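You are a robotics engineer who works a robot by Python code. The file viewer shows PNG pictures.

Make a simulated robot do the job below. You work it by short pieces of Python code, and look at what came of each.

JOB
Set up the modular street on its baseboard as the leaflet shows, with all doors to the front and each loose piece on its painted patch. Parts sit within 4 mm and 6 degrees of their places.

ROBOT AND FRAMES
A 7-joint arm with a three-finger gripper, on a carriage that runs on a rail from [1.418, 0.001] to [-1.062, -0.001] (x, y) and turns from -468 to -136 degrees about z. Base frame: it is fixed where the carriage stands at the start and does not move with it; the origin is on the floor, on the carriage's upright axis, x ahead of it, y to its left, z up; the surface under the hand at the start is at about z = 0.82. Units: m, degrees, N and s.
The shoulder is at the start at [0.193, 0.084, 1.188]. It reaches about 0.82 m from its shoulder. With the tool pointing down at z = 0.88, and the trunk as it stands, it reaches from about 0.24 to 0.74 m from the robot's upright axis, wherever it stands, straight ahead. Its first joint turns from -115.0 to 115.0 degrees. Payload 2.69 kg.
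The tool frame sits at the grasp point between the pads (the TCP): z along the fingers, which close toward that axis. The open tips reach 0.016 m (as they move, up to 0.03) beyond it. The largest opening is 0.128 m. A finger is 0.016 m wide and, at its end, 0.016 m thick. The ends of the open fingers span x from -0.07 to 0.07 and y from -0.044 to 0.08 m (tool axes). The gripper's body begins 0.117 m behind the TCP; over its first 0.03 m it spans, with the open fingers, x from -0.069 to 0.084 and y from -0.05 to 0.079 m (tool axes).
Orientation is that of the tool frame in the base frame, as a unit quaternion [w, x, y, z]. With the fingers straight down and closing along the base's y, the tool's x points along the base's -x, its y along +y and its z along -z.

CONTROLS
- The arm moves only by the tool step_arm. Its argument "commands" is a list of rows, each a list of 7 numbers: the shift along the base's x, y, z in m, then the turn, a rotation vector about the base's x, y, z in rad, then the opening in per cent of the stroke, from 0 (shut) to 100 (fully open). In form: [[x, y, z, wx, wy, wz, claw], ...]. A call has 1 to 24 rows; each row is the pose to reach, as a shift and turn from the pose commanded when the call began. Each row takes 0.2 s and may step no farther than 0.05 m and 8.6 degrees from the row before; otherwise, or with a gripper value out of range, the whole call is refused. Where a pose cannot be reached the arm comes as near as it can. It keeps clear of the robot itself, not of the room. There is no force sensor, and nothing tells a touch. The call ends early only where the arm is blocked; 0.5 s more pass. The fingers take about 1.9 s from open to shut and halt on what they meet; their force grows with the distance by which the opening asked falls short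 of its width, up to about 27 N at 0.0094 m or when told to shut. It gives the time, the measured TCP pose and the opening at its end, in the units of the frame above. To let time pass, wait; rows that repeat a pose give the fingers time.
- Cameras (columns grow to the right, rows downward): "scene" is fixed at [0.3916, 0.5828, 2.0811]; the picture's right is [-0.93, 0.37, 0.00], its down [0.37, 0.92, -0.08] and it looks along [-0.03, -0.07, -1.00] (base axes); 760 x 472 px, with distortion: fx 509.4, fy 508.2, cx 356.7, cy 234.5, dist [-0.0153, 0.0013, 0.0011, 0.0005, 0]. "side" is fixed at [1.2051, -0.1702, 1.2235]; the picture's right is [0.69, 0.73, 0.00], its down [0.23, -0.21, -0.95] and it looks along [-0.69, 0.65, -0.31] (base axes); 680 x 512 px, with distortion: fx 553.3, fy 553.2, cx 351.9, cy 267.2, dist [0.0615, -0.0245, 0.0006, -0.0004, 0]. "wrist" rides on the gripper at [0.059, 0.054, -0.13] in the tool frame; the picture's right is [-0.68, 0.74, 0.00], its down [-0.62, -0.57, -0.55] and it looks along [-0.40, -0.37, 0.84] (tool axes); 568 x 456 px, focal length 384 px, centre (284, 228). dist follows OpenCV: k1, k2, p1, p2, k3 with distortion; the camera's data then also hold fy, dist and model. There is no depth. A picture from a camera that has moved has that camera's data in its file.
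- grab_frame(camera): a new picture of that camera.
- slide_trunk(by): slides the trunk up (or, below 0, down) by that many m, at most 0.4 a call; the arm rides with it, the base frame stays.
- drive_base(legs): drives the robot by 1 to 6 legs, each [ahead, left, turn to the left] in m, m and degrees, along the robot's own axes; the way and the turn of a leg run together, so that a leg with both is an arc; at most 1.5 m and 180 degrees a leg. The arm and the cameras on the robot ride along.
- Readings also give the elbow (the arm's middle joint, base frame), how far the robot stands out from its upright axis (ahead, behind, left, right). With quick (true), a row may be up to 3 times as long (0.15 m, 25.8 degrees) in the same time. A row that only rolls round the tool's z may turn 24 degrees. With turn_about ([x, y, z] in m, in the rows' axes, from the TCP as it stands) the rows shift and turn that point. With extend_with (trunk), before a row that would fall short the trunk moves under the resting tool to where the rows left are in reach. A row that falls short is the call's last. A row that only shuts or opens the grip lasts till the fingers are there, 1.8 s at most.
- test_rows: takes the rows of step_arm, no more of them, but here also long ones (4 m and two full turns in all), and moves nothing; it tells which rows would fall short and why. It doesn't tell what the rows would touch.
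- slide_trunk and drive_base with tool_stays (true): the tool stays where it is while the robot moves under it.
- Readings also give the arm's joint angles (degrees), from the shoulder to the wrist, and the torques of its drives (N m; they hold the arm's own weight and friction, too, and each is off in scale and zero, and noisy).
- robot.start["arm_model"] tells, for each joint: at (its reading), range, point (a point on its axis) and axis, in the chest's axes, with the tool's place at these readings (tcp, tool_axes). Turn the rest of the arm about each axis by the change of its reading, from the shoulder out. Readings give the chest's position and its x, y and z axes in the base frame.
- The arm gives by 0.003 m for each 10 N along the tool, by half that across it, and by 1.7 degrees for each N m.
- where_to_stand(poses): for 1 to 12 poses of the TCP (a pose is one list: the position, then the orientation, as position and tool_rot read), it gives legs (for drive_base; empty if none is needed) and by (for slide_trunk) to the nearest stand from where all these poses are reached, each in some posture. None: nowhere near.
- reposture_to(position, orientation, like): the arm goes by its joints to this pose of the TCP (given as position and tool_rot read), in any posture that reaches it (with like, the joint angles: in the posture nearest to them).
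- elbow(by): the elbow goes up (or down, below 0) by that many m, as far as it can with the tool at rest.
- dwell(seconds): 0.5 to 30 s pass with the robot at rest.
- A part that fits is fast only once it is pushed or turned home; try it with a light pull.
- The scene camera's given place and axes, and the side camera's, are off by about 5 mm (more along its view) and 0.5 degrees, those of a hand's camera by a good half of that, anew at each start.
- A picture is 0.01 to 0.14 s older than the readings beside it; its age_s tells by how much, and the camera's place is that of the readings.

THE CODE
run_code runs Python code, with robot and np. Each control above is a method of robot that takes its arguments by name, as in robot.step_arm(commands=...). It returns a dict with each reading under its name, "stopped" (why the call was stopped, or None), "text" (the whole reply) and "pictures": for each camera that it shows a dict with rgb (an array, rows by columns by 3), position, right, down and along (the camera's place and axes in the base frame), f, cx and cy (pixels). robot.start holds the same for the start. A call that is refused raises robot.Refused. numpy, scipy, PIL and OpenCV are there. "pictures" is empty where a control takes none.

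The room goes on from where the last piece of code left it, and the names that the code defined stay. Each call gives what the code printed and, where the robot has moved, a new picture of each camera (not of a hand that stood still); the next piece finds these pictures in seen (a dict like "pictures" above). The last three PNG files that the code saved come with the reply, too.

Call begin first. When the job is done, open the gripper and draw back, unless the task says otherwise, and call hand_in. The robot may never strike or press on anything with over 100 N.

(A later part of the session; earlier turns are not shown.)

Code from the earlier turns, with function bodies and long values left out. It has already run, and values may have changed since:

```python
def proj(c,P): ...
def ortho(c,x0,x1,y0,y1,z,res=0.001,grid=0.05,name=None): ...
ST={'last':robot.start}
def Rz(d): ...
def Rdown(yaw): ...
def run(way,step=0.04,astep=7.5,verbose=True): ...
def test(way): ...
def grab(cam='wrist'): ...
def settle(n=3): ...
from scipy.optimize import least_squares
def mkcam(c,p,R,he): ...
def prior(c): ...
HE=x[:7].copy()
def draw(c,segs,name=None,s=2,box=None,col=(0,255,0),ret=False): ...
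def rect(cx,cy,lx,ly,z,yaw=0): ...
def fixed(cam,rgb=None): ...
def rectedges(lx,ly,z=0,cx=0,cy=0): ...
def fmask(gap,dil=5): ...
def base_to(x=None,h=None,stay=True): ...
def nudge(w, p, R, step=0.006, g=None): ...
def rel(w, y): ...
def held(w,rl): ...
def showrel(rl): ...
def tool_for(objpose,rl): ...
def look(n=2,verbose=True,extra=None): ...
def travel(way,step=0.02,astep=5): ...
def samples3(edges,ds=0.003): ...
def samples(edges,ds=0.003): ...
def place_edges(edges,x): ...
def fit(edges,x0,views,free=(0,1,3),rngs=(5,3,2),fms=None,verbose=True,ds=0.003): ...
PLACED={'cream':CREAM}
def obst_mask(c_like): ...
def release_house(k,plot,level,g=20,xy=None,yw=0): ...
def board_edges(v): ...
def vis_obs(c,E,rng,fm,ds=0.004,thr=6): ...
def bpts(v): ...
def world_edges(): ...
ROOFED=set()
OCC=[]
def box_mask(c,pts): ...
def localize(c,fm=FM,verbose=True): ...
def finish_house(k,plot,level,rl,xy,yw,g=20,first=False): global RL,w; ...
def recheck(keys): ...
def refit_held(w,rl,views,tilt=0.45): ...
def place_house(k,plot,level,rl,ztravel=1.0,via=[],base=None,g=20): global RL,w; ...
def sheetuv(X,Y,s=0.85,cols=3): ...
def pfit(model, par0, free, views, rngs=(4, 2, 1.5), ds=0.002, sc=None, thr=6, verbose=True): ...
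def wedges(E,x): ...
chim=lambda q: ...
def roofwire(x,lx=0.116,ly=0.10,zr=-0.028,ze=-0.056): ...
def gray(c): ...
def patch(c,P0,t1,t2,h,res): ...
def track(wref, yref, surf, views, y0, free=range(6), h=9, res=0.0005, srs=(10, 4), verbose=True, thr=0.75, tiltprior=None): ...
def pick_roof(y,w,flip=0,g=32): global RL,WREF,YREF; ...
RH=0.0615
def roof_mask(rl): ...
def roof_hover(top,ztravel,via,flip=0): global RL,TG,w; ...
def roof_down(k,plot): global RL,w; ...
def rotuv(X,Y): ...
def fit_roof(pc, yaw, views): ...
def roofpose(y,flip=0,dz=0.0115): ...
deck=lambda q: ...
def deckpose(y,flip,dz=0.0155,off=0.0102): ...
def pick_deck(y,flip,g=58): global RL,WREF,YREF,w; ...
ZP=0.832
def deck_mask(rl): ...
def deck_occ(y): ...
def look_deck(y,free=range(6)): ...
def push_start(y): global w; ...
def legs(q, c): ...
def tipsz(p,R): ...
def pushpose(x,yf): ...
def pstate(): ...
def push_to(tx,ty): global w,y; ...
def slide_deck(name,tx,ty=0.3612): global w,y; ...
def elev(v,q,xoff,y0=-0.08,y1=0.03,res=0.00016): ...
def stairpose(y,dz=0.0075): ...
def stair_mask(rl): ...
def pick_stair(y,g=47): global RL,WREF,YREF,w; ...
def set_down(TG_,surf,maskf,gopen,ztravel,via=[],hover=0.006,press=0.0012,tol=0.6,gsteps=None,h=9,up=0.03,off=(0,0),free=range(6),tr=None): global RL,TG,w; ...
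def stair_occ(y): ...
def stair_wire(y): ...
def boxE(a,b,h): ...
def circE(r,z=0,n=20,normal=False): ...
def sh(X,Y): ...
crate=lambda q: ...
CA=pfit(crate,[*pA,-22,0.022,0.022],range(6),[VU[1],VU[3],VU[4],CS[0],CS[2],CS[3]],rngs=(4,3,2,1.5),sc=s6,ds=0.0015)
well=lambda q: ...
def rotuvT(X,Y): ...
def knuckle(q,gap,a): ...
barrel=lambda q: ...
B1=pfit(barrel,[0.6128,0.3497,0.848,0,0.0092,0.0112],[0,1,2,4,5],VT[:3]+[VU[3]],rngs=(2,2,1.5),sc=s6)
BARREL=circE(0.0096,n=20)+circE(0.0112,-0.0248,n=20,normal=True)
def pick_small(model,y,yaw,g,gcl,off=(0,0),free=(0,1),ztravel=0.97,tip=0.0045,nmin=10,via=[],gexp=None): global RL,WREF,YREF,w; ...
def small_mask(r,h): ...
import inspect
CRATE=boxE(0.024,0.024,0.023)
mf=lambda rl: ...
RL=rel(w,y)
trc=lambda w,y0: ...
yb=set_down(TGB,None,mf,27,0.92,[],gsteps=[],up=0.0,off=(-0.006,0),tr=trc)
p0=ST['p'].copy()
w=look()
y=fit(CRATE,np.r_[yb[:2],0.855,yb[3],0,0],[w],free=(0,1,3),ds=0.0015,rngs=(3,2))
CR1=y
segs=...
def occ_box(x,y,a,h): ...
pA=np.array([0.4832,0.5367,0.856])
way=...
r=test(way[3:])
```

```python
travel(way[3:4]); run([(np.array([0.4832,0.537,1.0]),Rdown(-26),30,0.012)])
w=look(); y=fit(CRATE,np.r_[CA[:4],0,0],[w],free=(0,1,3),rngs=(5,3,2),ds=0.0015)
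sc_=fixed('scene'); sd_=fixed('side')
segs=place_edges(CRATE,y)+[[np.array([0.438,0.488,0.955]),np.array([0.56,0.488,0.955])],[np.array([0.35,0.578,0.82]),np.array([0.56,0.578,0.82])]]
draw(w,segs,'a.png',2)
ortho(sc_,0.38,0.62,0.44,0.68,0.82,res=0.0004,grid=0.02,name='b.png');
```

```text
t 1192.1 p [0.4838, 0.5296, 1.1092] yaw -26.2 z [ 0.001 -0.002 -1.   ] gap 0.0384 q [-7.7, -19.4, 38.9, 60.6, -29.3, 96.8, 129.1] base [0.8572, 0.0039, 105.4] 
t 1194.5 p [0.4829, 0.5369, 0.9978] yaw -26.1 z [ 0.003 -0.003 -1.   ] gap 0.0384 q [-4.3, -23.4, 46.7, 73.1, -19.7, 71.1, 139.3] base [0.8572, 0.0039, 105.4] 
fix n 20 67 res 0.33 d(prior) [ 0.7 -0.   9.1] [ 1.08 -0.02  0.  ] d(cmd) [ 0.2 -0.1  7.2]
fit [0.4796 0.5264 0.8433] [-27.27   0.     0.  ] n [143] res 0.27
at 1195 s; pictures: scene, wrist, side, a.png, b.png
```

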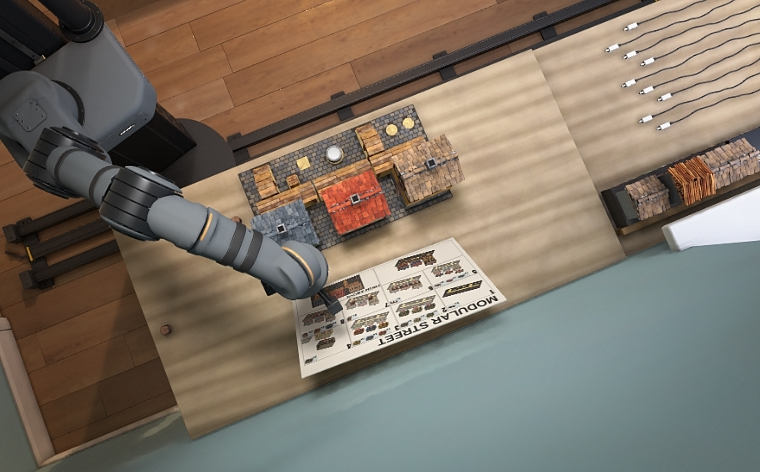

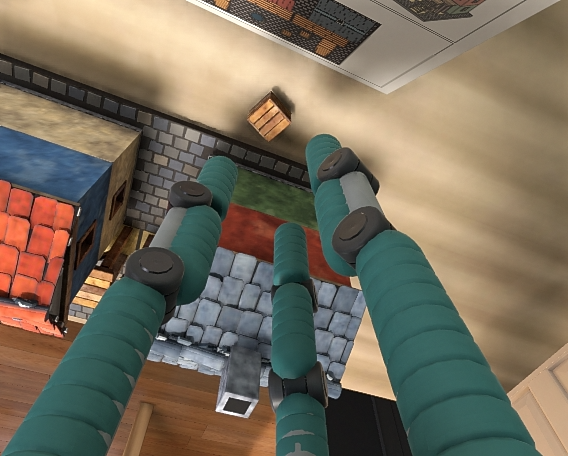

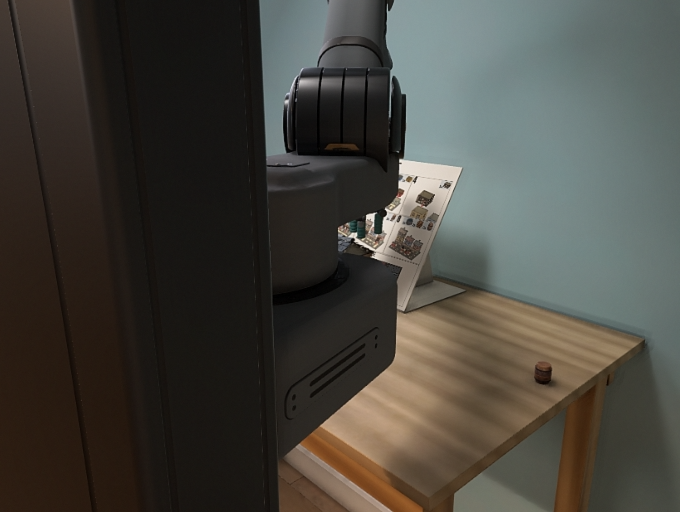

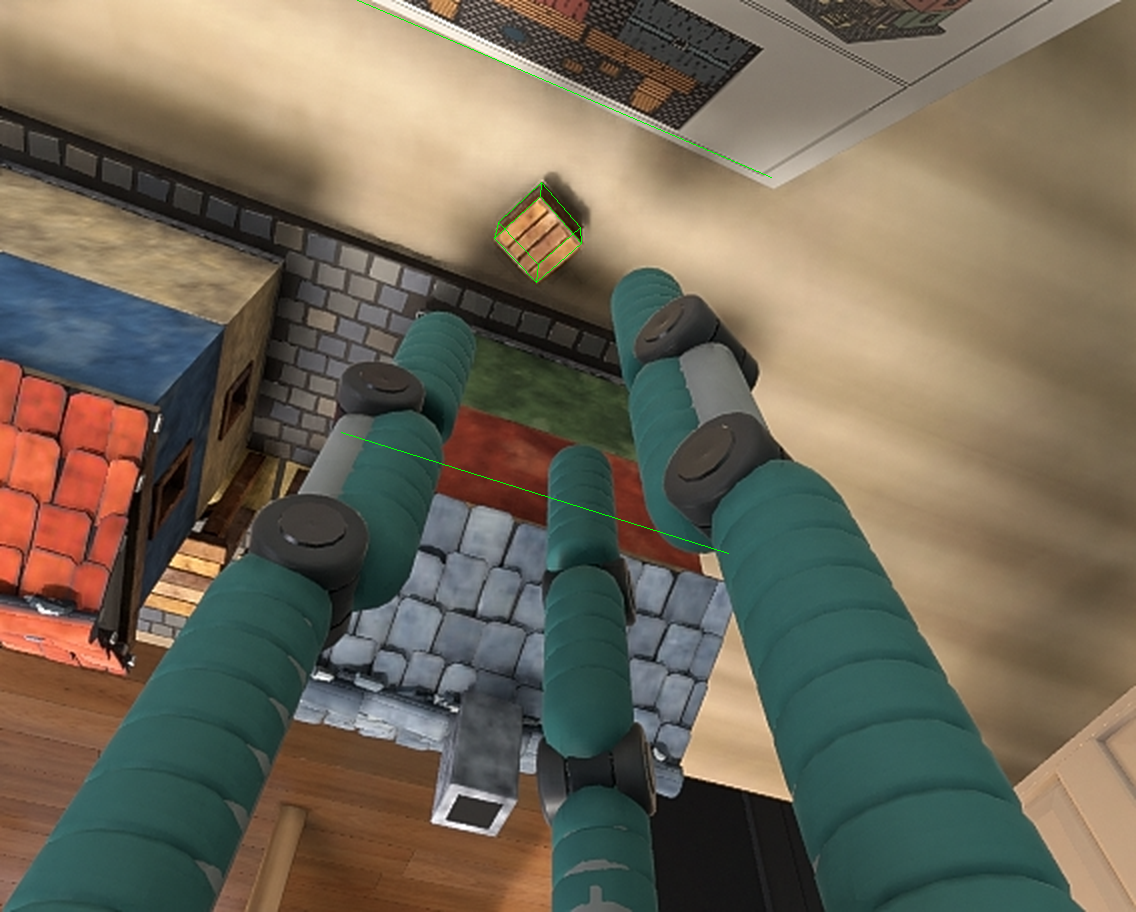

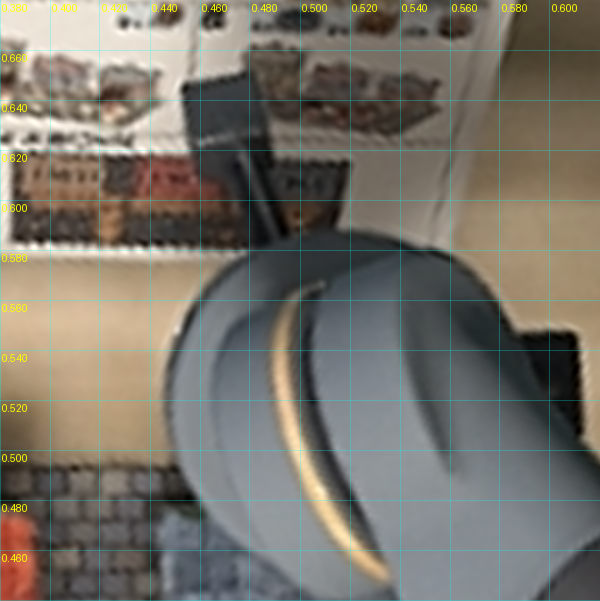

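```python
NOFIX=False
def look(n=2,verbose=True,extra=None):
    if n: settle(n)
    c=grab(); fm=fmask(c['gap']); c['fm']=fm
    if NOFIX:
        p0,R0_=prior(c); k=mkcam(c,p0,R0_,HE); k['loc']=0; return k
    return localize(c,fm if extra is None else fm|extra,verbose)
NOFIX=True
w=look(); y=fit(CRATE,np.r_[CA[:4],0,0],[w],free=(0,1,3),rngs=(8,4,2),ds=0.0015)
def bp(c,u,v,z):
    # back-project by search
    s=least_squares(lambda xy: proj(c,np.r_[xy,z])-np.array([u,v]),[0.48,0.53],x_scale=0.01); return s.x.round(4)
print('leaflet',bp(w,386.5,94,0.82),bp(w,250,30,0.82),bp(w,186,1,0.82))
print('eave',bp(w,222,247.5,0.955),bp(w,363,291,0.955), 'board back edge',bp(w,200,126,0.82),bp(w,100,86,0.82))
segs=place_edges(CRATE,y)+[[np.array([0.438,0.488,0.955]),np.array([0.56,0.488,0.955])],[np.array([0.35,0.578,0.82]),np.array([0.56,0.578,0.82])]]
draw(w,segs,'a.png',2)
```

```text
fit [0.478  0.5262 0.8433] [-26.83   0.     0.  ] n [149] res 0.24
leaflet [0.559  0.5729] [0.4443 0.5764] [0.3969 0.5773]
eave [0.4695 0.4828] [0.5596 0.4825] board back edge [0.4285 0.4942] [0.3478 0.4967]
at 1195 s; pictures: scene, wrist, side, a.png
```

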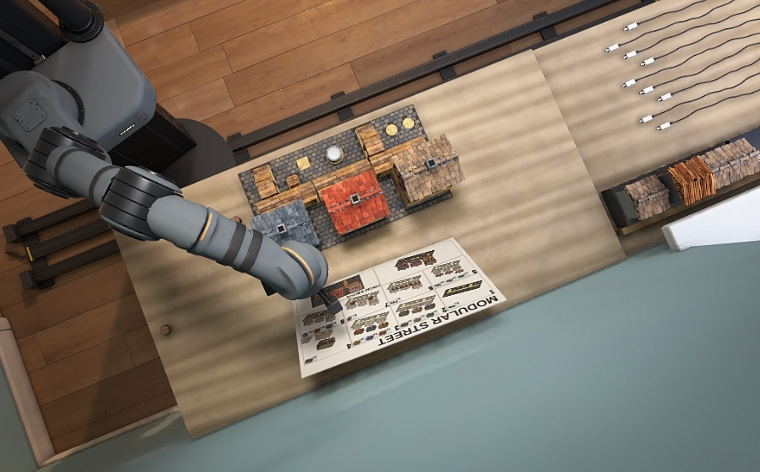

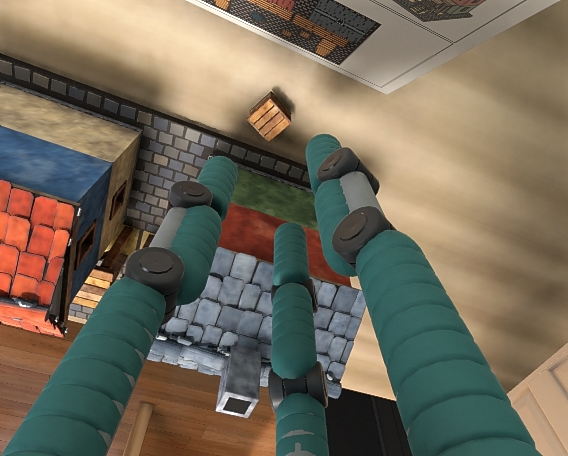

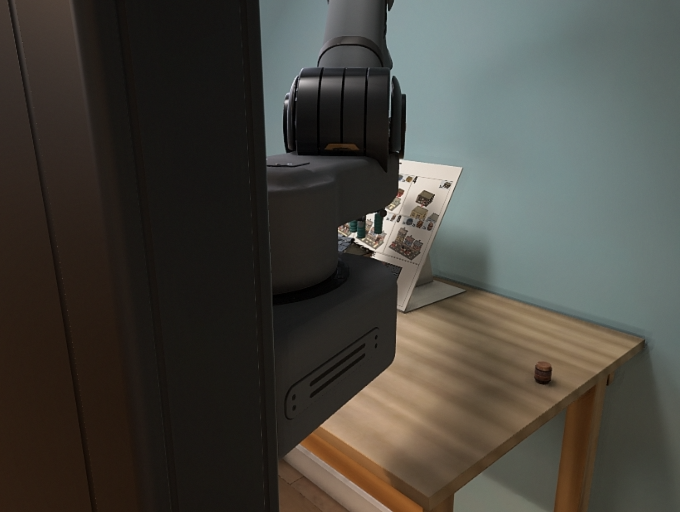

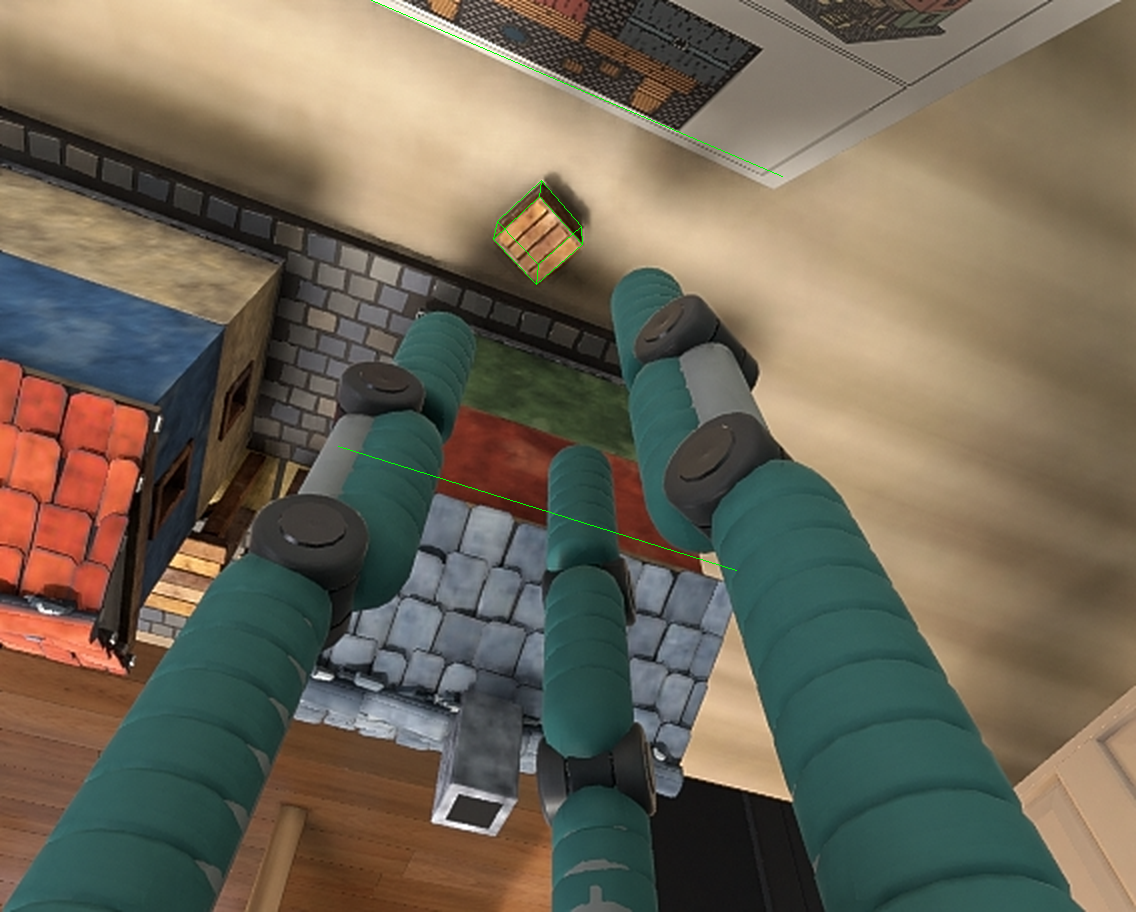

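```python
nudge(w,np.r_[y[:2]+(Rz(y[3])@[0,0.0115,0])[:2],0.985],Rdown(y[3]),0.005)
run([(ST['p']+[0,0,-0.04],None,None,0.005)],verbose=False)
w=look(); y=fit(CRATE,y,[w],free=(0,1,3),rngs=(4,3,2),ds=0.0015); print(w['tpe'])
pick_small(CRATE,y,y[3],30,[26,23,17],off=(0,0.0115),free=(0,1,3),ztravel=0.935,tip=0.007,nmin=12,gexp=0.029)
```

```text
fit [0.4778 0.5256 0.8433] [-27.32   0.     0.  ] n [148] res 0.22
[0.48414428 0.5353579  0.94556497]
t 1199.5 p [0.4836, 0.5343, 0.9352] yaw -27.4 z [ 0.001 -0.002 -1.   ] gap 0.0384 q [-3.4, -24.7, 52.8, 77.3, -15.6, 58.6, 145.1] base [0.8572, 0.0039, 105.4] 
fit [0.4775 0.5255 0.8433] [-27.46   0.     0.  ] n [70] res 0.21
fit [0.4774 0.5254 0.8433] [-27.65   0.     0.  ] n [61] res 0.24
err (array([-0. ,  0.2,  0.1]), array([-0.03, -0.03,  0.23]))
fit [0.4777 0.5255 0.8433] [-27.76   0.     0.  ] n [53] res 0.25
err (array([-0.2,  0.3, -1.2]), array([-0.03, -0.01,  0.25]))
fit [0.4778 0.5248 0.8433] [-28.04   0.     0.  ] n [52] res 0.25
err (array([-0.6, -0.4,  1.3]), array([ 0.27, -0.11,  0.05]))
gap 0.0284
fit [0.479  0.5258 0.8433] [-28.09   0.     0.  ] n [65] res 0.23
rel [ -0.4 -10.5  14.3] [-0.13 -0.28 -0.36]
fit [0.479  0.525  0.8577] [-28.36  -0.    -0.02] n [70] res 0.16
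rel [ -0.3 -10.6  14.3] [-0.41 -0.28 -0.36]
gap 0.0284
at 1216 s; pictures: scene, wrist, side, a.png
```

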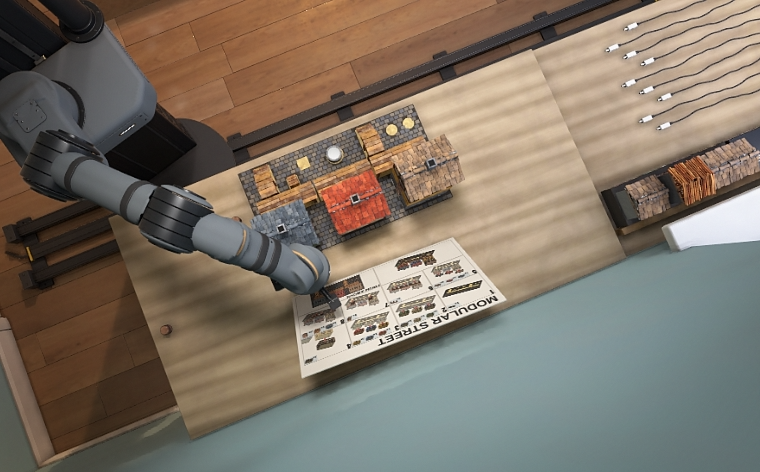

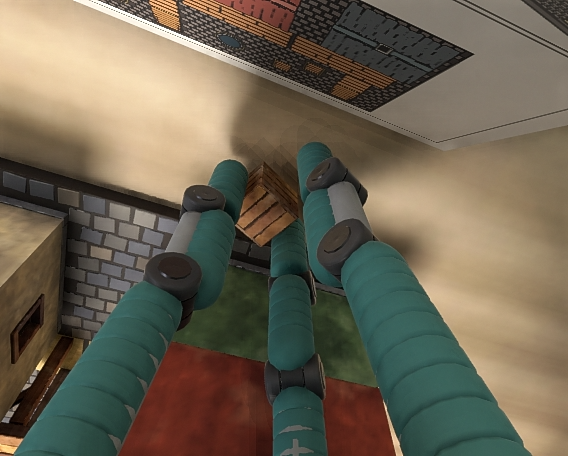

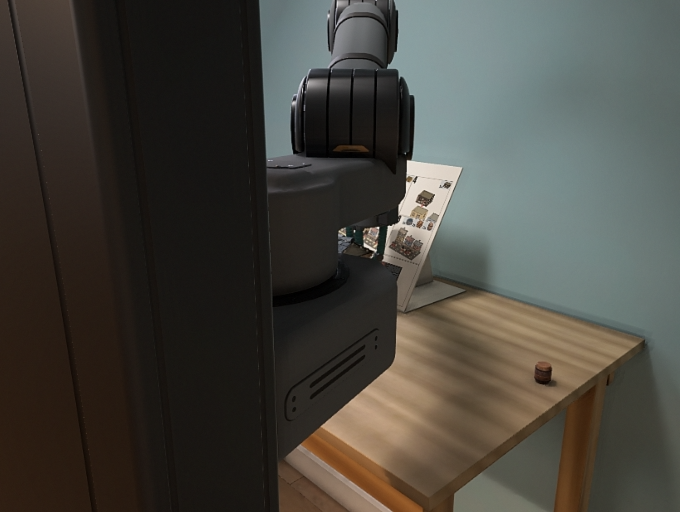

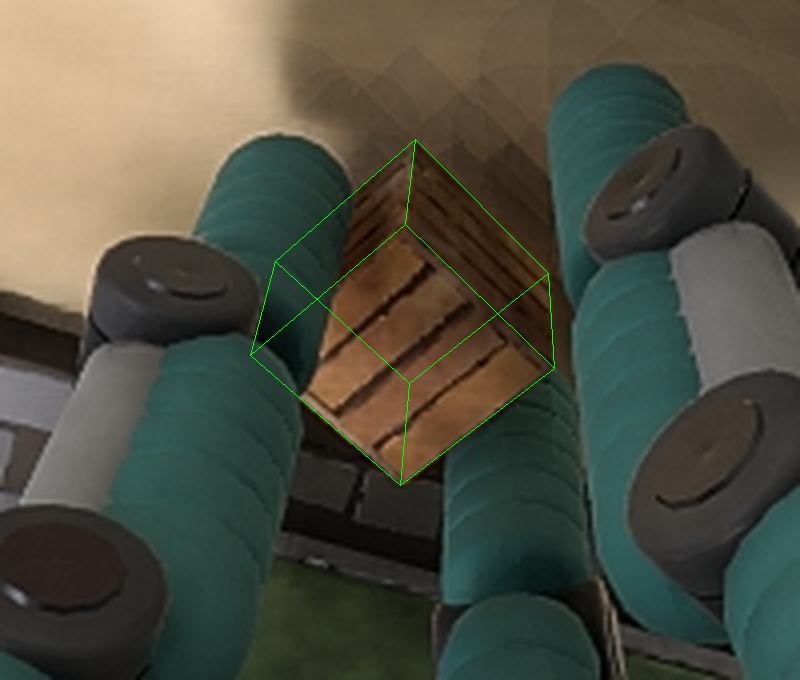

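```python
NOFIX=False
TGA=[0.4075,0.2775,0.855,90,0,0]
p,R=tool_for(TGA,RL); print(p,R.round(3))
way=[(np.r_[ST['p'][:2]+[0,0.006],0.95],ST['R']),(np.r_[ST['p'][:2]+[0,0.008],1.11],ST['R']),(np.array([0.47,0.42,1.11]),Rdown(35)),(np.r_[p[:2],1.11],R),(np.r_[p[:2],1.0],R),(np.r_[p[:2],0.92],R)]
r=test(way+[(p,R)]); assert 'every row' in r['text']
run([(way[0][0],way[0][1],None,0.008)],verbose=False); travel(way[1:5]); run([(way[5][0],R,None,0.01)])
w=look(extra=mf(RL)); y=fit(CRATE,held(w,RL),[w],free=(0,1,3),ds=0.0015,rngs=(3,2)); showrel(rel(w,y))
segs=place_edges(CRATE,y)+place_edges(boxE(0.028,0.028,0.0001),[0.4075,0.2775,ZP,0,0,0])+place_edges(CRATE,CR1)
draw(w,segs,'a.png',2)
```

```text
[0.39695108 0.27717432 0.86932769] [[ 0.007 -1.    -0.005]
 [-1.    -0.007 -0.006]
 [ 0.006  0.005 -1.   ]]
every row is in reach
t 1229.2 p [0.3985, 0.277, 1.0005] yaw 90.2 z [-0.007 -0.004 -1.   ] gap 0.0284 q [-7.5, -56.2, 34.6, 96.6, -14.7, 56.6, 63.2] base [0.8572, 0.0039, 105.4] 
t 1231.3 p [0.3977, 0.2773, 0.9196] yaw 90.5 z [-0.007 -0.004 -1.   ] gap 0.0284 q [-5.8, -58.3, 45.5, 98.6, -10.1, 41.3, 67.8] base [0.8572, 0.0039, 105.4] 
fix n 80 69 res 0.25 d(prior) [-0.3 -0.1  0. ] [-0.03  0.08 -0.04] d(cmd) [ 0.1  0.1 -0.7]
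fit [0.4076 0.2776 0.9049] [91.56  0.13 -0.04] n [70] res 0.33
rel [ -0.3 -10.7  14.3] [ 1.18 -0.29 -0.35]
at 1232 s; pictures: scene, wrist, side, a.png
```

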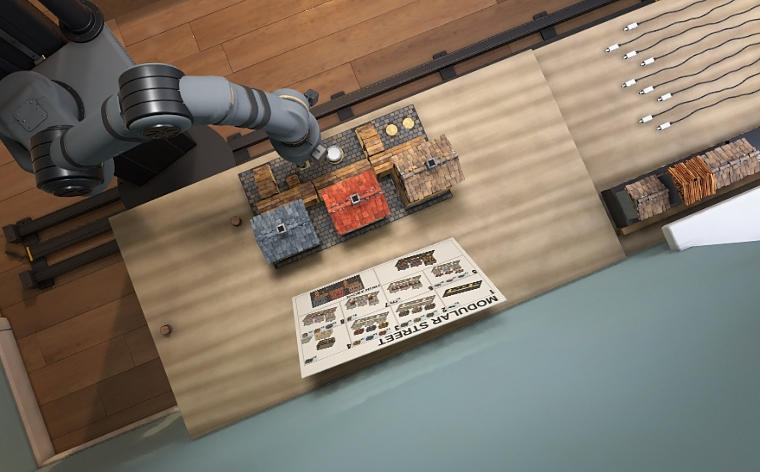

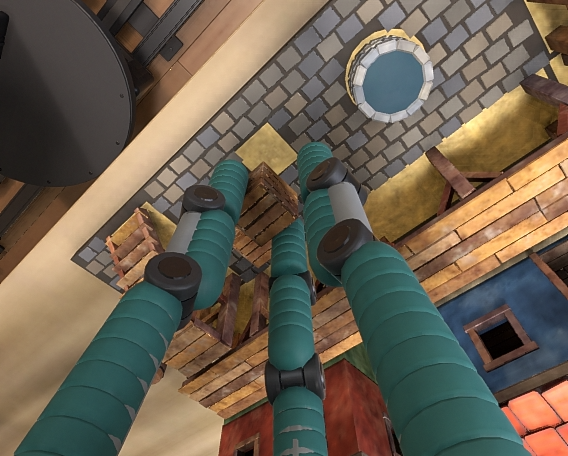

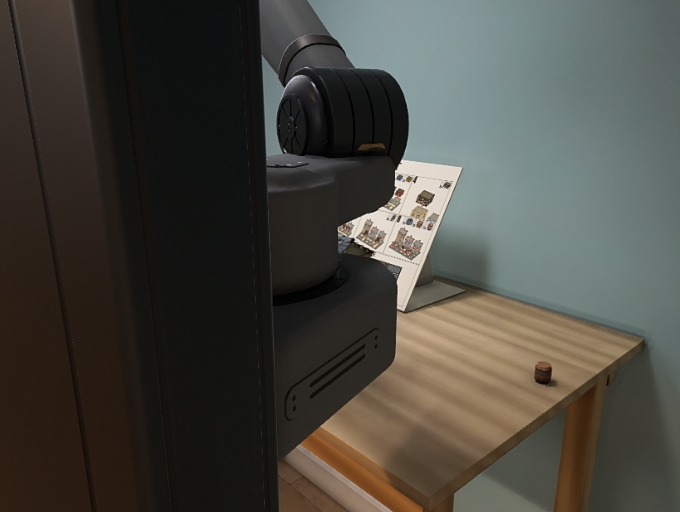

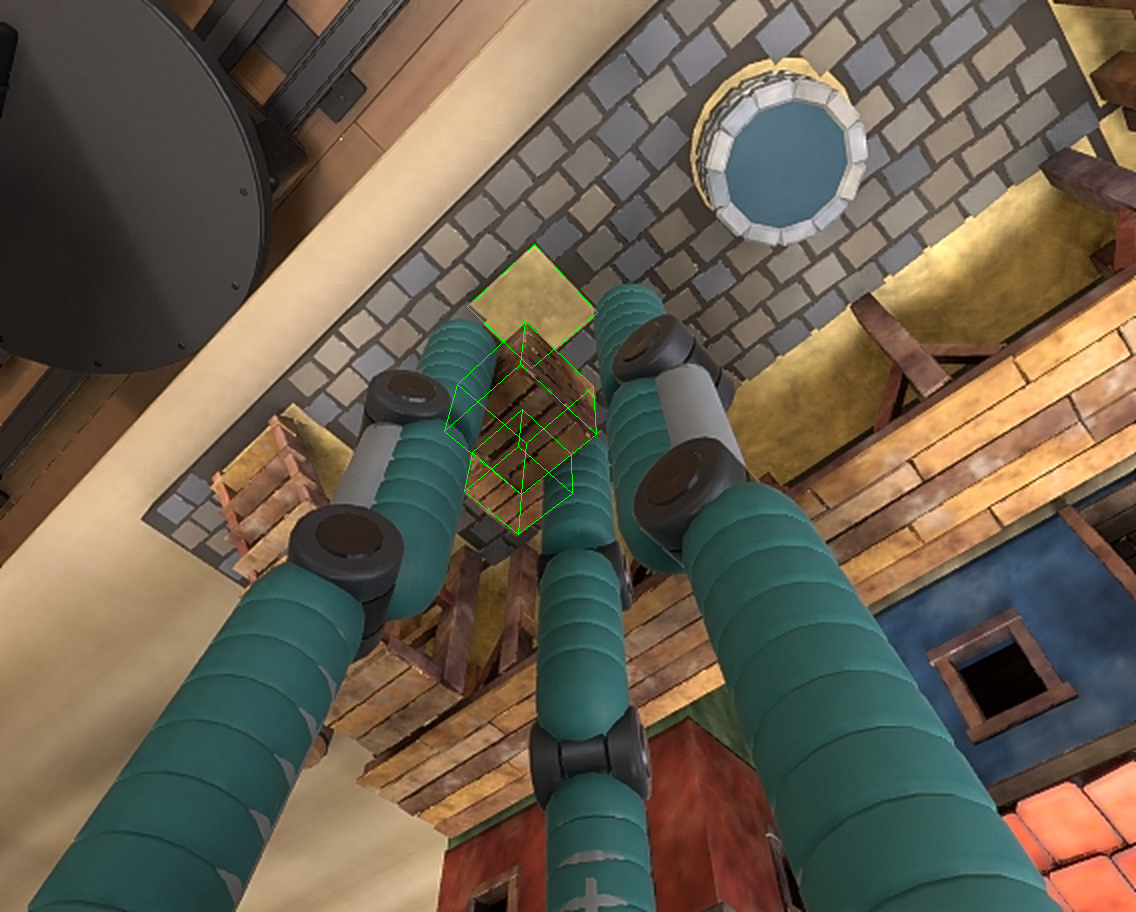

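```python
ya=set_down(TGA,None,mf,30,0.92,[],gsteps=[],up=0.03,tr=trc)
run([(ST['p']+[0,0,0.035],None,None,0.008)])
w=look(); y=fit(CRATE,np.r_[ya[:2],0.855,ya[3],0,0],[w],free=(0,1,3),ds=0.0015,rngs=(3,2)); CR2=y
segs=place_edges(CRATE,y)+place_edges(boxE(0.028,0.028,0.0001),[0.4075,0.2775,ZP,0,0,0])
uu=proj(w,y[:3]).astype(int); draw(w,segs,'a.png',4,(uu[0]-100,uu[1]-90,uu[0]+100,uu[1]+80))
PLACED['crate2']=CR2; OCC.append(occ_box(CR2[0],CR2[1],0.028,0.025))
```

```text
t 1234.1 p [0.3979, 0.277, 0.9196] yaw 90.5 z [-0.007 -0.004 -1.   ] gap 0.0284 q [-5.8, -58.3, 45.5, 98.6, -10.2, 41.3, 67.9] base [0.8572, 0.0039, 105.4] 
fix n 61 69 res 0.25 d(prior) [-0.3  0.6 -0. ] [-0.17  0.15  0.02] d(cmd) [-0.3 -0.6 -0.5]
fit [0.4071 0.2769 0.8765] [90.61  0.17  0.09] n [64] res 0.36
rel [ -0.4 -10.5  14.3] [ 0.24 -0.28 -0.35]
 hover 112 (array([ 0.6, -0.2, -0.4]), array([-0.22,  0.11,  0.07]))
 hover 114 (array([-0.4,  0.2, -0.5]), array([-0.13,  0.08,  0.07]))
fit [0.4074 0.2779 0.8554] [88.    0.11  0.2 ] n [63] res 0.43
seat 0.855
fit [0.4075 0.2775 0.8552] [89.18  0.14  0.17] n [62] res 0.30
fit [0.4075 0.2777 0.8552] [89.69  0.14  0.17] n [102] res 0.26
t 1248.2 p [0.3985, 0.2757, 0.9329] yaw 89.8 z [-0.003  0.003 -1.   ] gap 0.0386 q [-4.5, -60.3, 44.1, 97.5, -11.8, 44.4, 68.8] base [0.8572, 0.0039, 105.4] 
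fix n 69 66 res 0.24 d(prior) [-0.7  0.7  0.5] [-0.03  0.17  0.02] d(cmd) [ 0.6 -1.4 -0.3]
fit [0.4071 0.2775 0.855 ] [90.46  0.    0.  ] n [137] res 0.21
at 1249 s; pictures: scene, wrist, side, a.png
```

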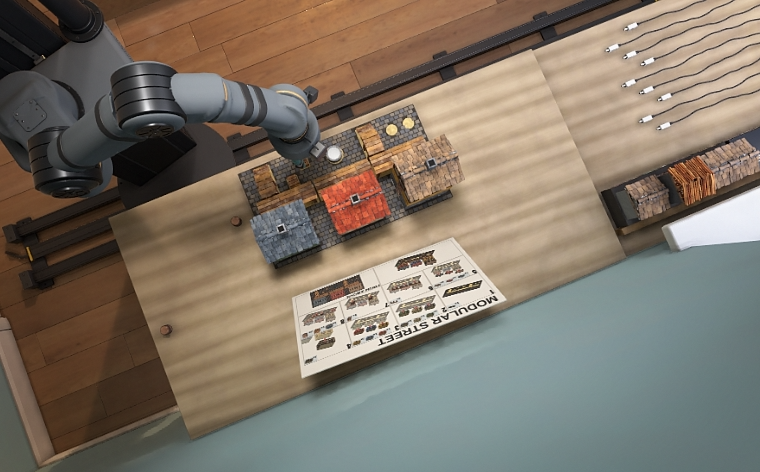

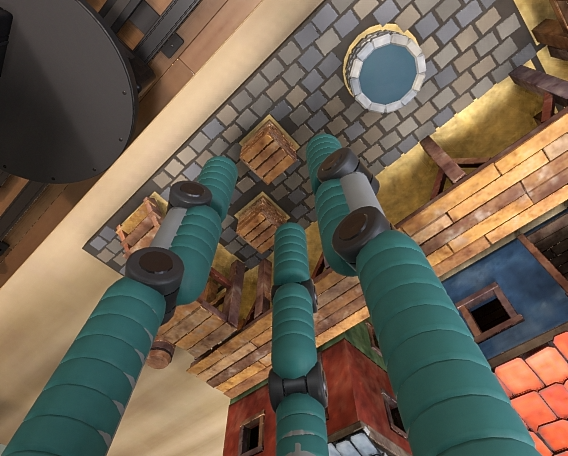

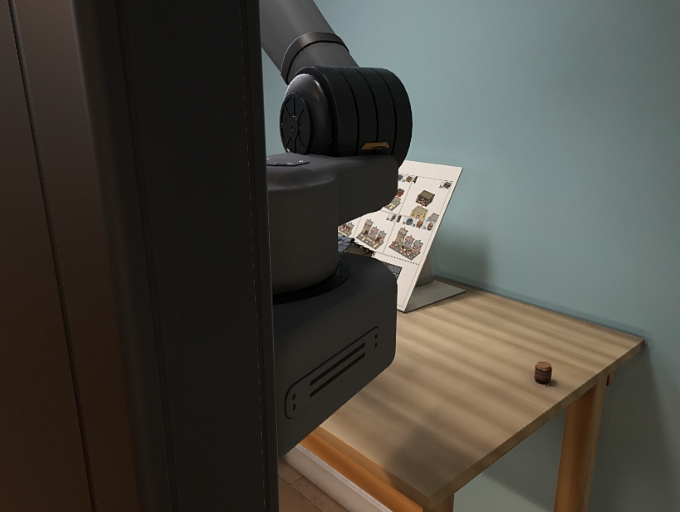

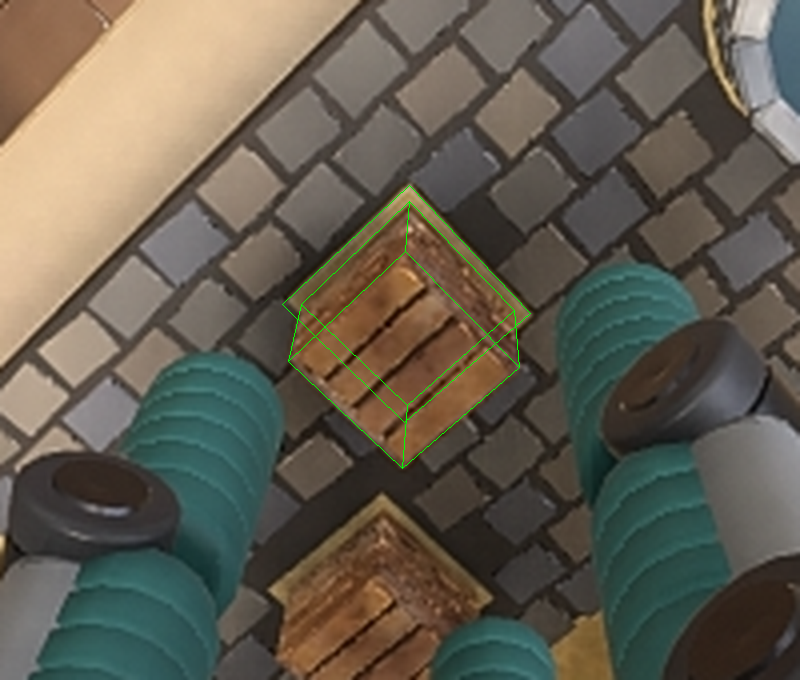

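```python
travel([(np.array([0.398,0.277,1.0]),Rdown(90),34),(np.array([0.44,0.28,1.03]),Rdown(130),34)])
base_to(0.96,105)
way=[(np.array([0.53,0.28,1.03]),Rdown(180),34),(np.array([0.62,0.32,1.03]),Rdown(225),34),(np.array([0.6125,0.3498,0.97]),Rdown(225),34),(np.array([0.6125,0.3498,0.854]),Rdown(225),34)]
r=test(way); assert 'every row' in r['text']
travel(way[:3]); run([(np.array([0.6125,0.3498,0.92]),Rdown(225),34,0.01)])
w=look(); y=fit(BARREL,np.r_[B1[:4],0,0],[w],free=(0,1),rngs=(5,3,2),ds=0.001)
uu=proj(w,y[:3]).astype(int); draw(w,place_edges(BARREL,y),'a.png',5,(uu[0]-80,uu[1]-70,uu[0]+80,uu[1]+70))
```

```text
t 1251.5 p [0.4425, 0.2794, 1.0306] yaw 129.8 z [-0.004 -0.    -1.   ] gap 0.0435 q [-1.6, -61.9, 26.9, 103.2, -15.5, 58.2, 23.2] base [0.8573, 0.0039, 105.4] 
t 1254.6 p [0.443, 0.2804, 1.0308] yaw 129.7 z [-0.002  0.001 -1.   ] gap 0.0435 q [-15.8, -47.5, 39.7, 78.9, -19.9, 72.1, 18.8] base [0.9635, 0.0001, 105.0] 
every row is in reach
t 1260.5 p [0.6111, 0.3498, 0.9693] yaw -135.0 z [ 0.001  0.003 -1.   ] gap 0.0435 q [10.8, -63.2, 32.4, 111.2, -11.0, 42.3, -78.3] base [0.9636, 0.0001, 105.0] 
t 1261.9 p [0.6114, 0.348, 0.9211] yaw -135.0 z [ 0.001  0.003 -1.   ] gap 0.0435 q [11.8, -64.4, 40.0, 112.1, -8.4, 32.4, -75.3] base [0.9636, 0.0001, 105.0] 
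no board fix
fit [0.6117 0.3492 0.8488] [0. 0. 0.] n [81] res 0.23
at 1262 s; pictures: scene, wrist, side, a.png
```

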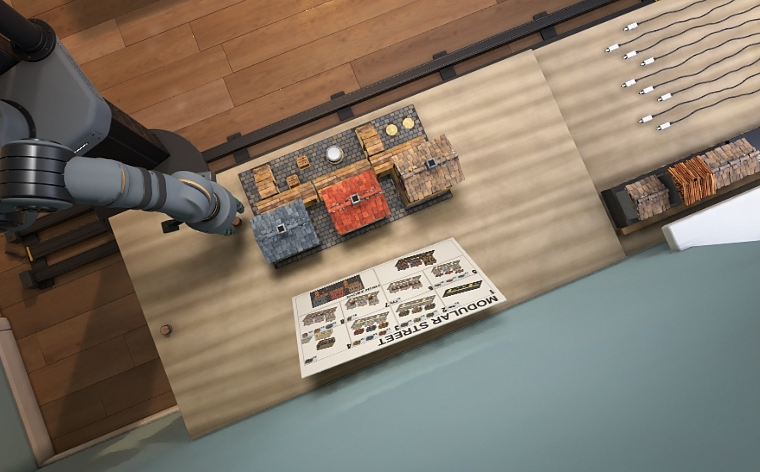

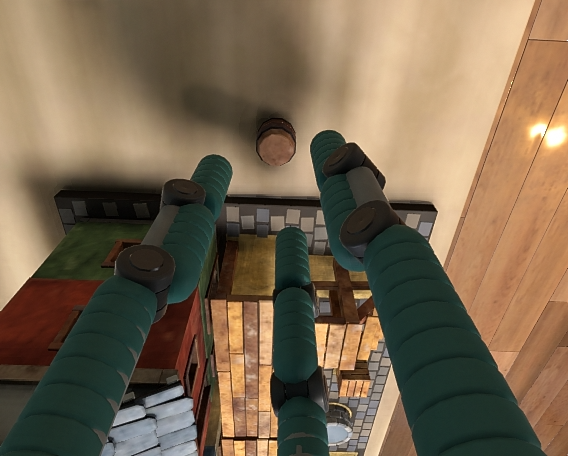

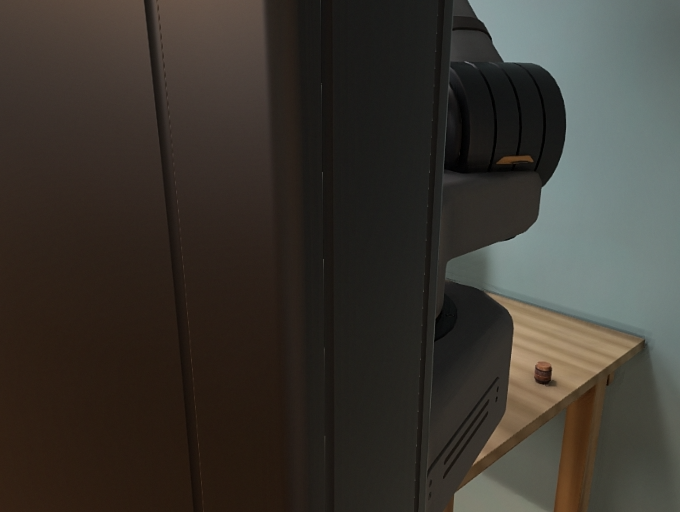

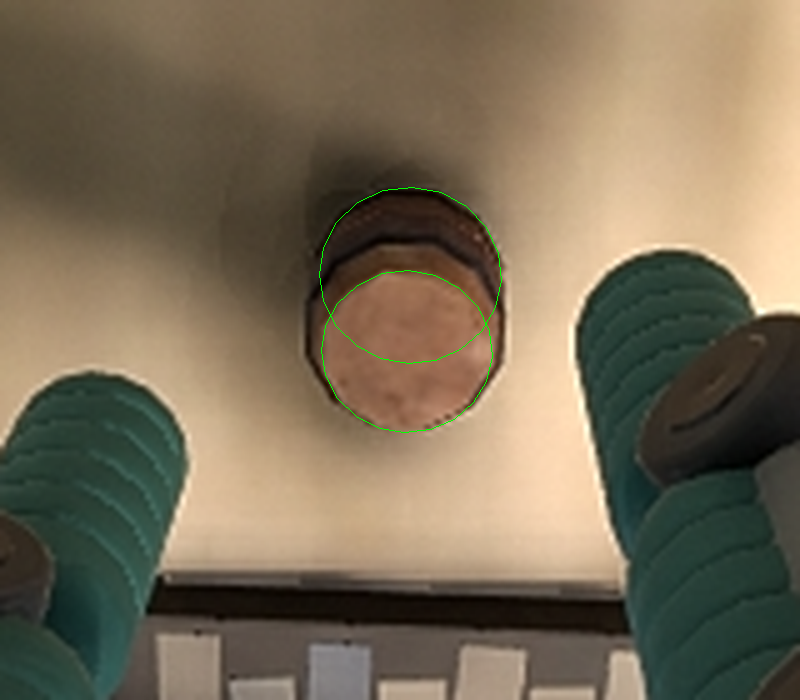

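```python
NOFIX=True
pick_small(BARREL,y,225,34,[25,20,12],free=(0,1),ztravel=0.915,tip=0.004,nmin=8,gexp=0.0225)
NOFIX=False
```

```text
t 1263.0 p [0.6114, 0.3476, 0.9133] yaw -135.0 z [ 0.001  0.003 -1.   ] gap 0.0435 q [11.7, -64.5, 40.9, 111.9, -8.2, 31.6, -74.9] base [0.9636, 0.0001, 105.0] 
fit [0.6129 0.3496 0.8488] [0. 0. 0.] n [52] res 0.26
fit [0.6131 0.3494 0.8488] [0. 0. 0.] n [53] res 0.62
err (array([-0.6, -0.1, -0.6]), array([ 0.05, -0.02,  0.03]))
fit [0.6121 0.3493 0.8488] [0. 0. 0.] n [48] res 0.52
err (array([ 0.3, -0.2, -0.4]), array([ 0.05, -0.03, -0.02]))
fit [0.612  0.3499 0.8488] [0. 0. 0.] n [45] res 0.39
err (array([1. , 1.1, 1.1]), array([ 0.06,  0.02, -0.  ]))
gap 0.0236
fit [0.6122 0.3504 0.8488] [0. 0. 0.] n [24] res 0.40
rel [-1.1 -0.1  6. ] [135.    -0.06  -0.02]
fit [0.613  0.3488 0.8627] [-0.01 -0.06 -0.05] n [28] res 0.22
rel [-1.1 -0.1  6. ] [135.    -0.06  -0.02]
gap 0.0236
at 1275 s; pictures: scene, wrist, side, a.png
```

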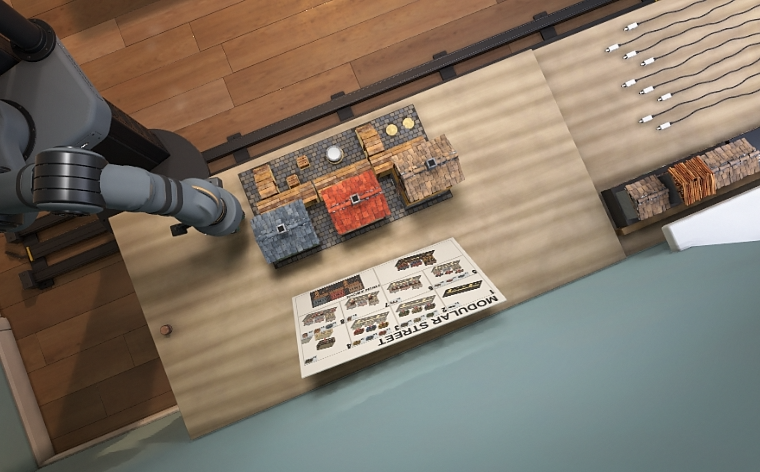

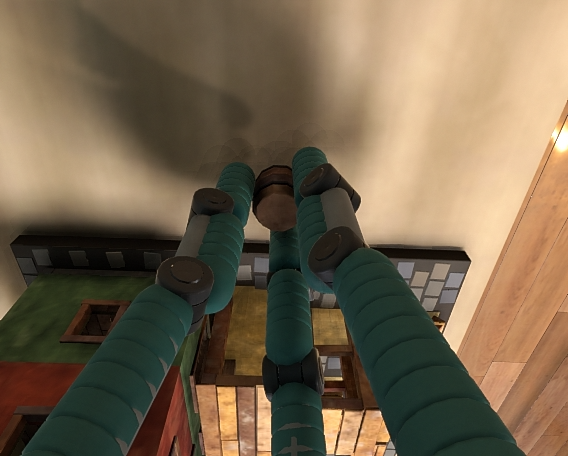

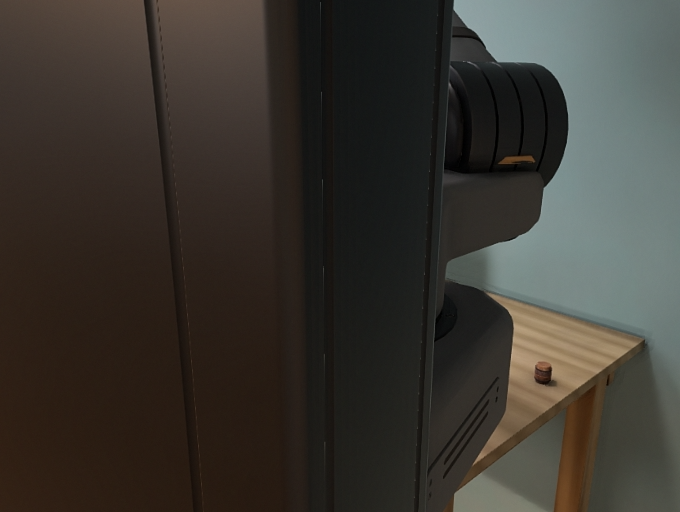

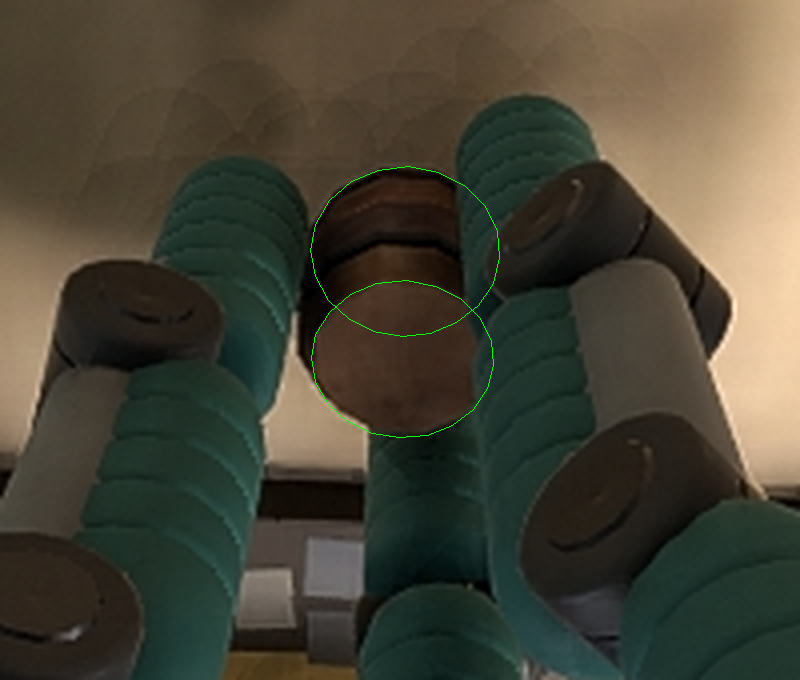

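```python
RL=(np.array([-0.0006,0,RL[0][2]]),Rdown(90).T)
TG1=[0.1728,0.2824,0.8488+0.012,0,0,0]; p,R=tool_for(TG1,RL); print(p)
way=[(np.array([0.615,0.345,1.0]),Rdown(225)),(np.array([0.59,0.28,1.02]),Rdown(200)),(np.array([0.40,0.275,1.02]),Rdown(120))]
r=test(way); assert 'every row' in r['text']; travel(way)
base_to(0.80,108)
way=[(np.array([0.24,0.275,1.02]),Rdown(90))]
r=test(way); assert 'every row' in r['text']; travel(way)
base_to(0.62,108)
way=[(np.r_[p[:2],1.0],R),(np.r_[p[:2],0.925],R),(p,R)]
r=test(way); assert 'every row' in r['text']; travel(way[:1]); run([(way[1][0],R,None,0.01)])
mb=small_mask(0.014,0.03)
w=look(extra=mb(RL))
segs=place_edges(BARREL,held(w,RL))+place_edges(circE(0.014) if len(inspect.signature(circE).parameters)==1 else circE(0.014,0),[0.1728,0.2824,ZP,0,0,0])+place_edges(rectedges(0.04,0.04),[0.2366,0.3164,0.898,0,0,0])
draw(w,segs,'a.png',2)
```

```text
[0.1728     0.2818     0.86681401]
every row is in reach
t 1281.1 p [0.3979, 0.2739, 1.0204] yaw 119.9 z [-0.002 -0.003 -1.   ] gap 0.0236 q [-23.9, -39.1, 46.2, 68.3, -21.6, 77.3, 26.3] base [0.9635, 0.0001, 105.0] 
t 1285.8 p [0.3981, 0.2744, 1.0208] yaw 119.8 z [ 0.001 -0.005 -1.   ] gap 0.0234 q [0.0, -60.5, 23.9, 110.8, -13.5, 52.8, 34.4] base [0.7976, -0.0009, 108.1] 
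every row is in reach
t 1287.9 p [0.2394, 0.2736, 1.0189] yaw 90.0 z [ 0.     0.006 -1.   ] gap 0.0234 q [-21.7, -38.3, 44.0, 72.9, -21.1, 74.3, 57.4] base [0.7976, -0.0009, 108.1] 
t 1291.8 p [0.2409, 0.2746, 1.0202] yaw 90.0 z [ 0.003  0.    -1.   ] gap 0.0234 q [-1.0, -58.9, 20.9, 116.5, -13.2, 49.8, 64.8] base [0.6226, 0.0018, 108.1] 
every row is in reach
t 1293.1 p [0.1738, 0.2815, 0.9995] yaw 90.0 z [ 0.004  0.001 -1.   ] gap 0.0234 q [-7.5, -51.9, 31.9, 102.4, -14.4, 53.5, 63.3] base [0.6228, 0.0018, 108.1] 
t 1295.0 p [0.1722, 0.2801, 0.9237] yaw 90.0 z [ 0.003  0.    -1.   ] gap 0.0234 q [-6.1, -53.8, 42.3, 104.7, -10.1, 38.5, 68.1] base [0.6228, 0.0018, 108.1] 
fix n 128 149 res 0.25 d(prior) [ 0.5  0.8 -0.6] [-0.01 -0.14  0.01] d(cmd) [-0.1 -0.5 -1.1]
at 1296 s; pictures: scene, wrist, side, a.png
```

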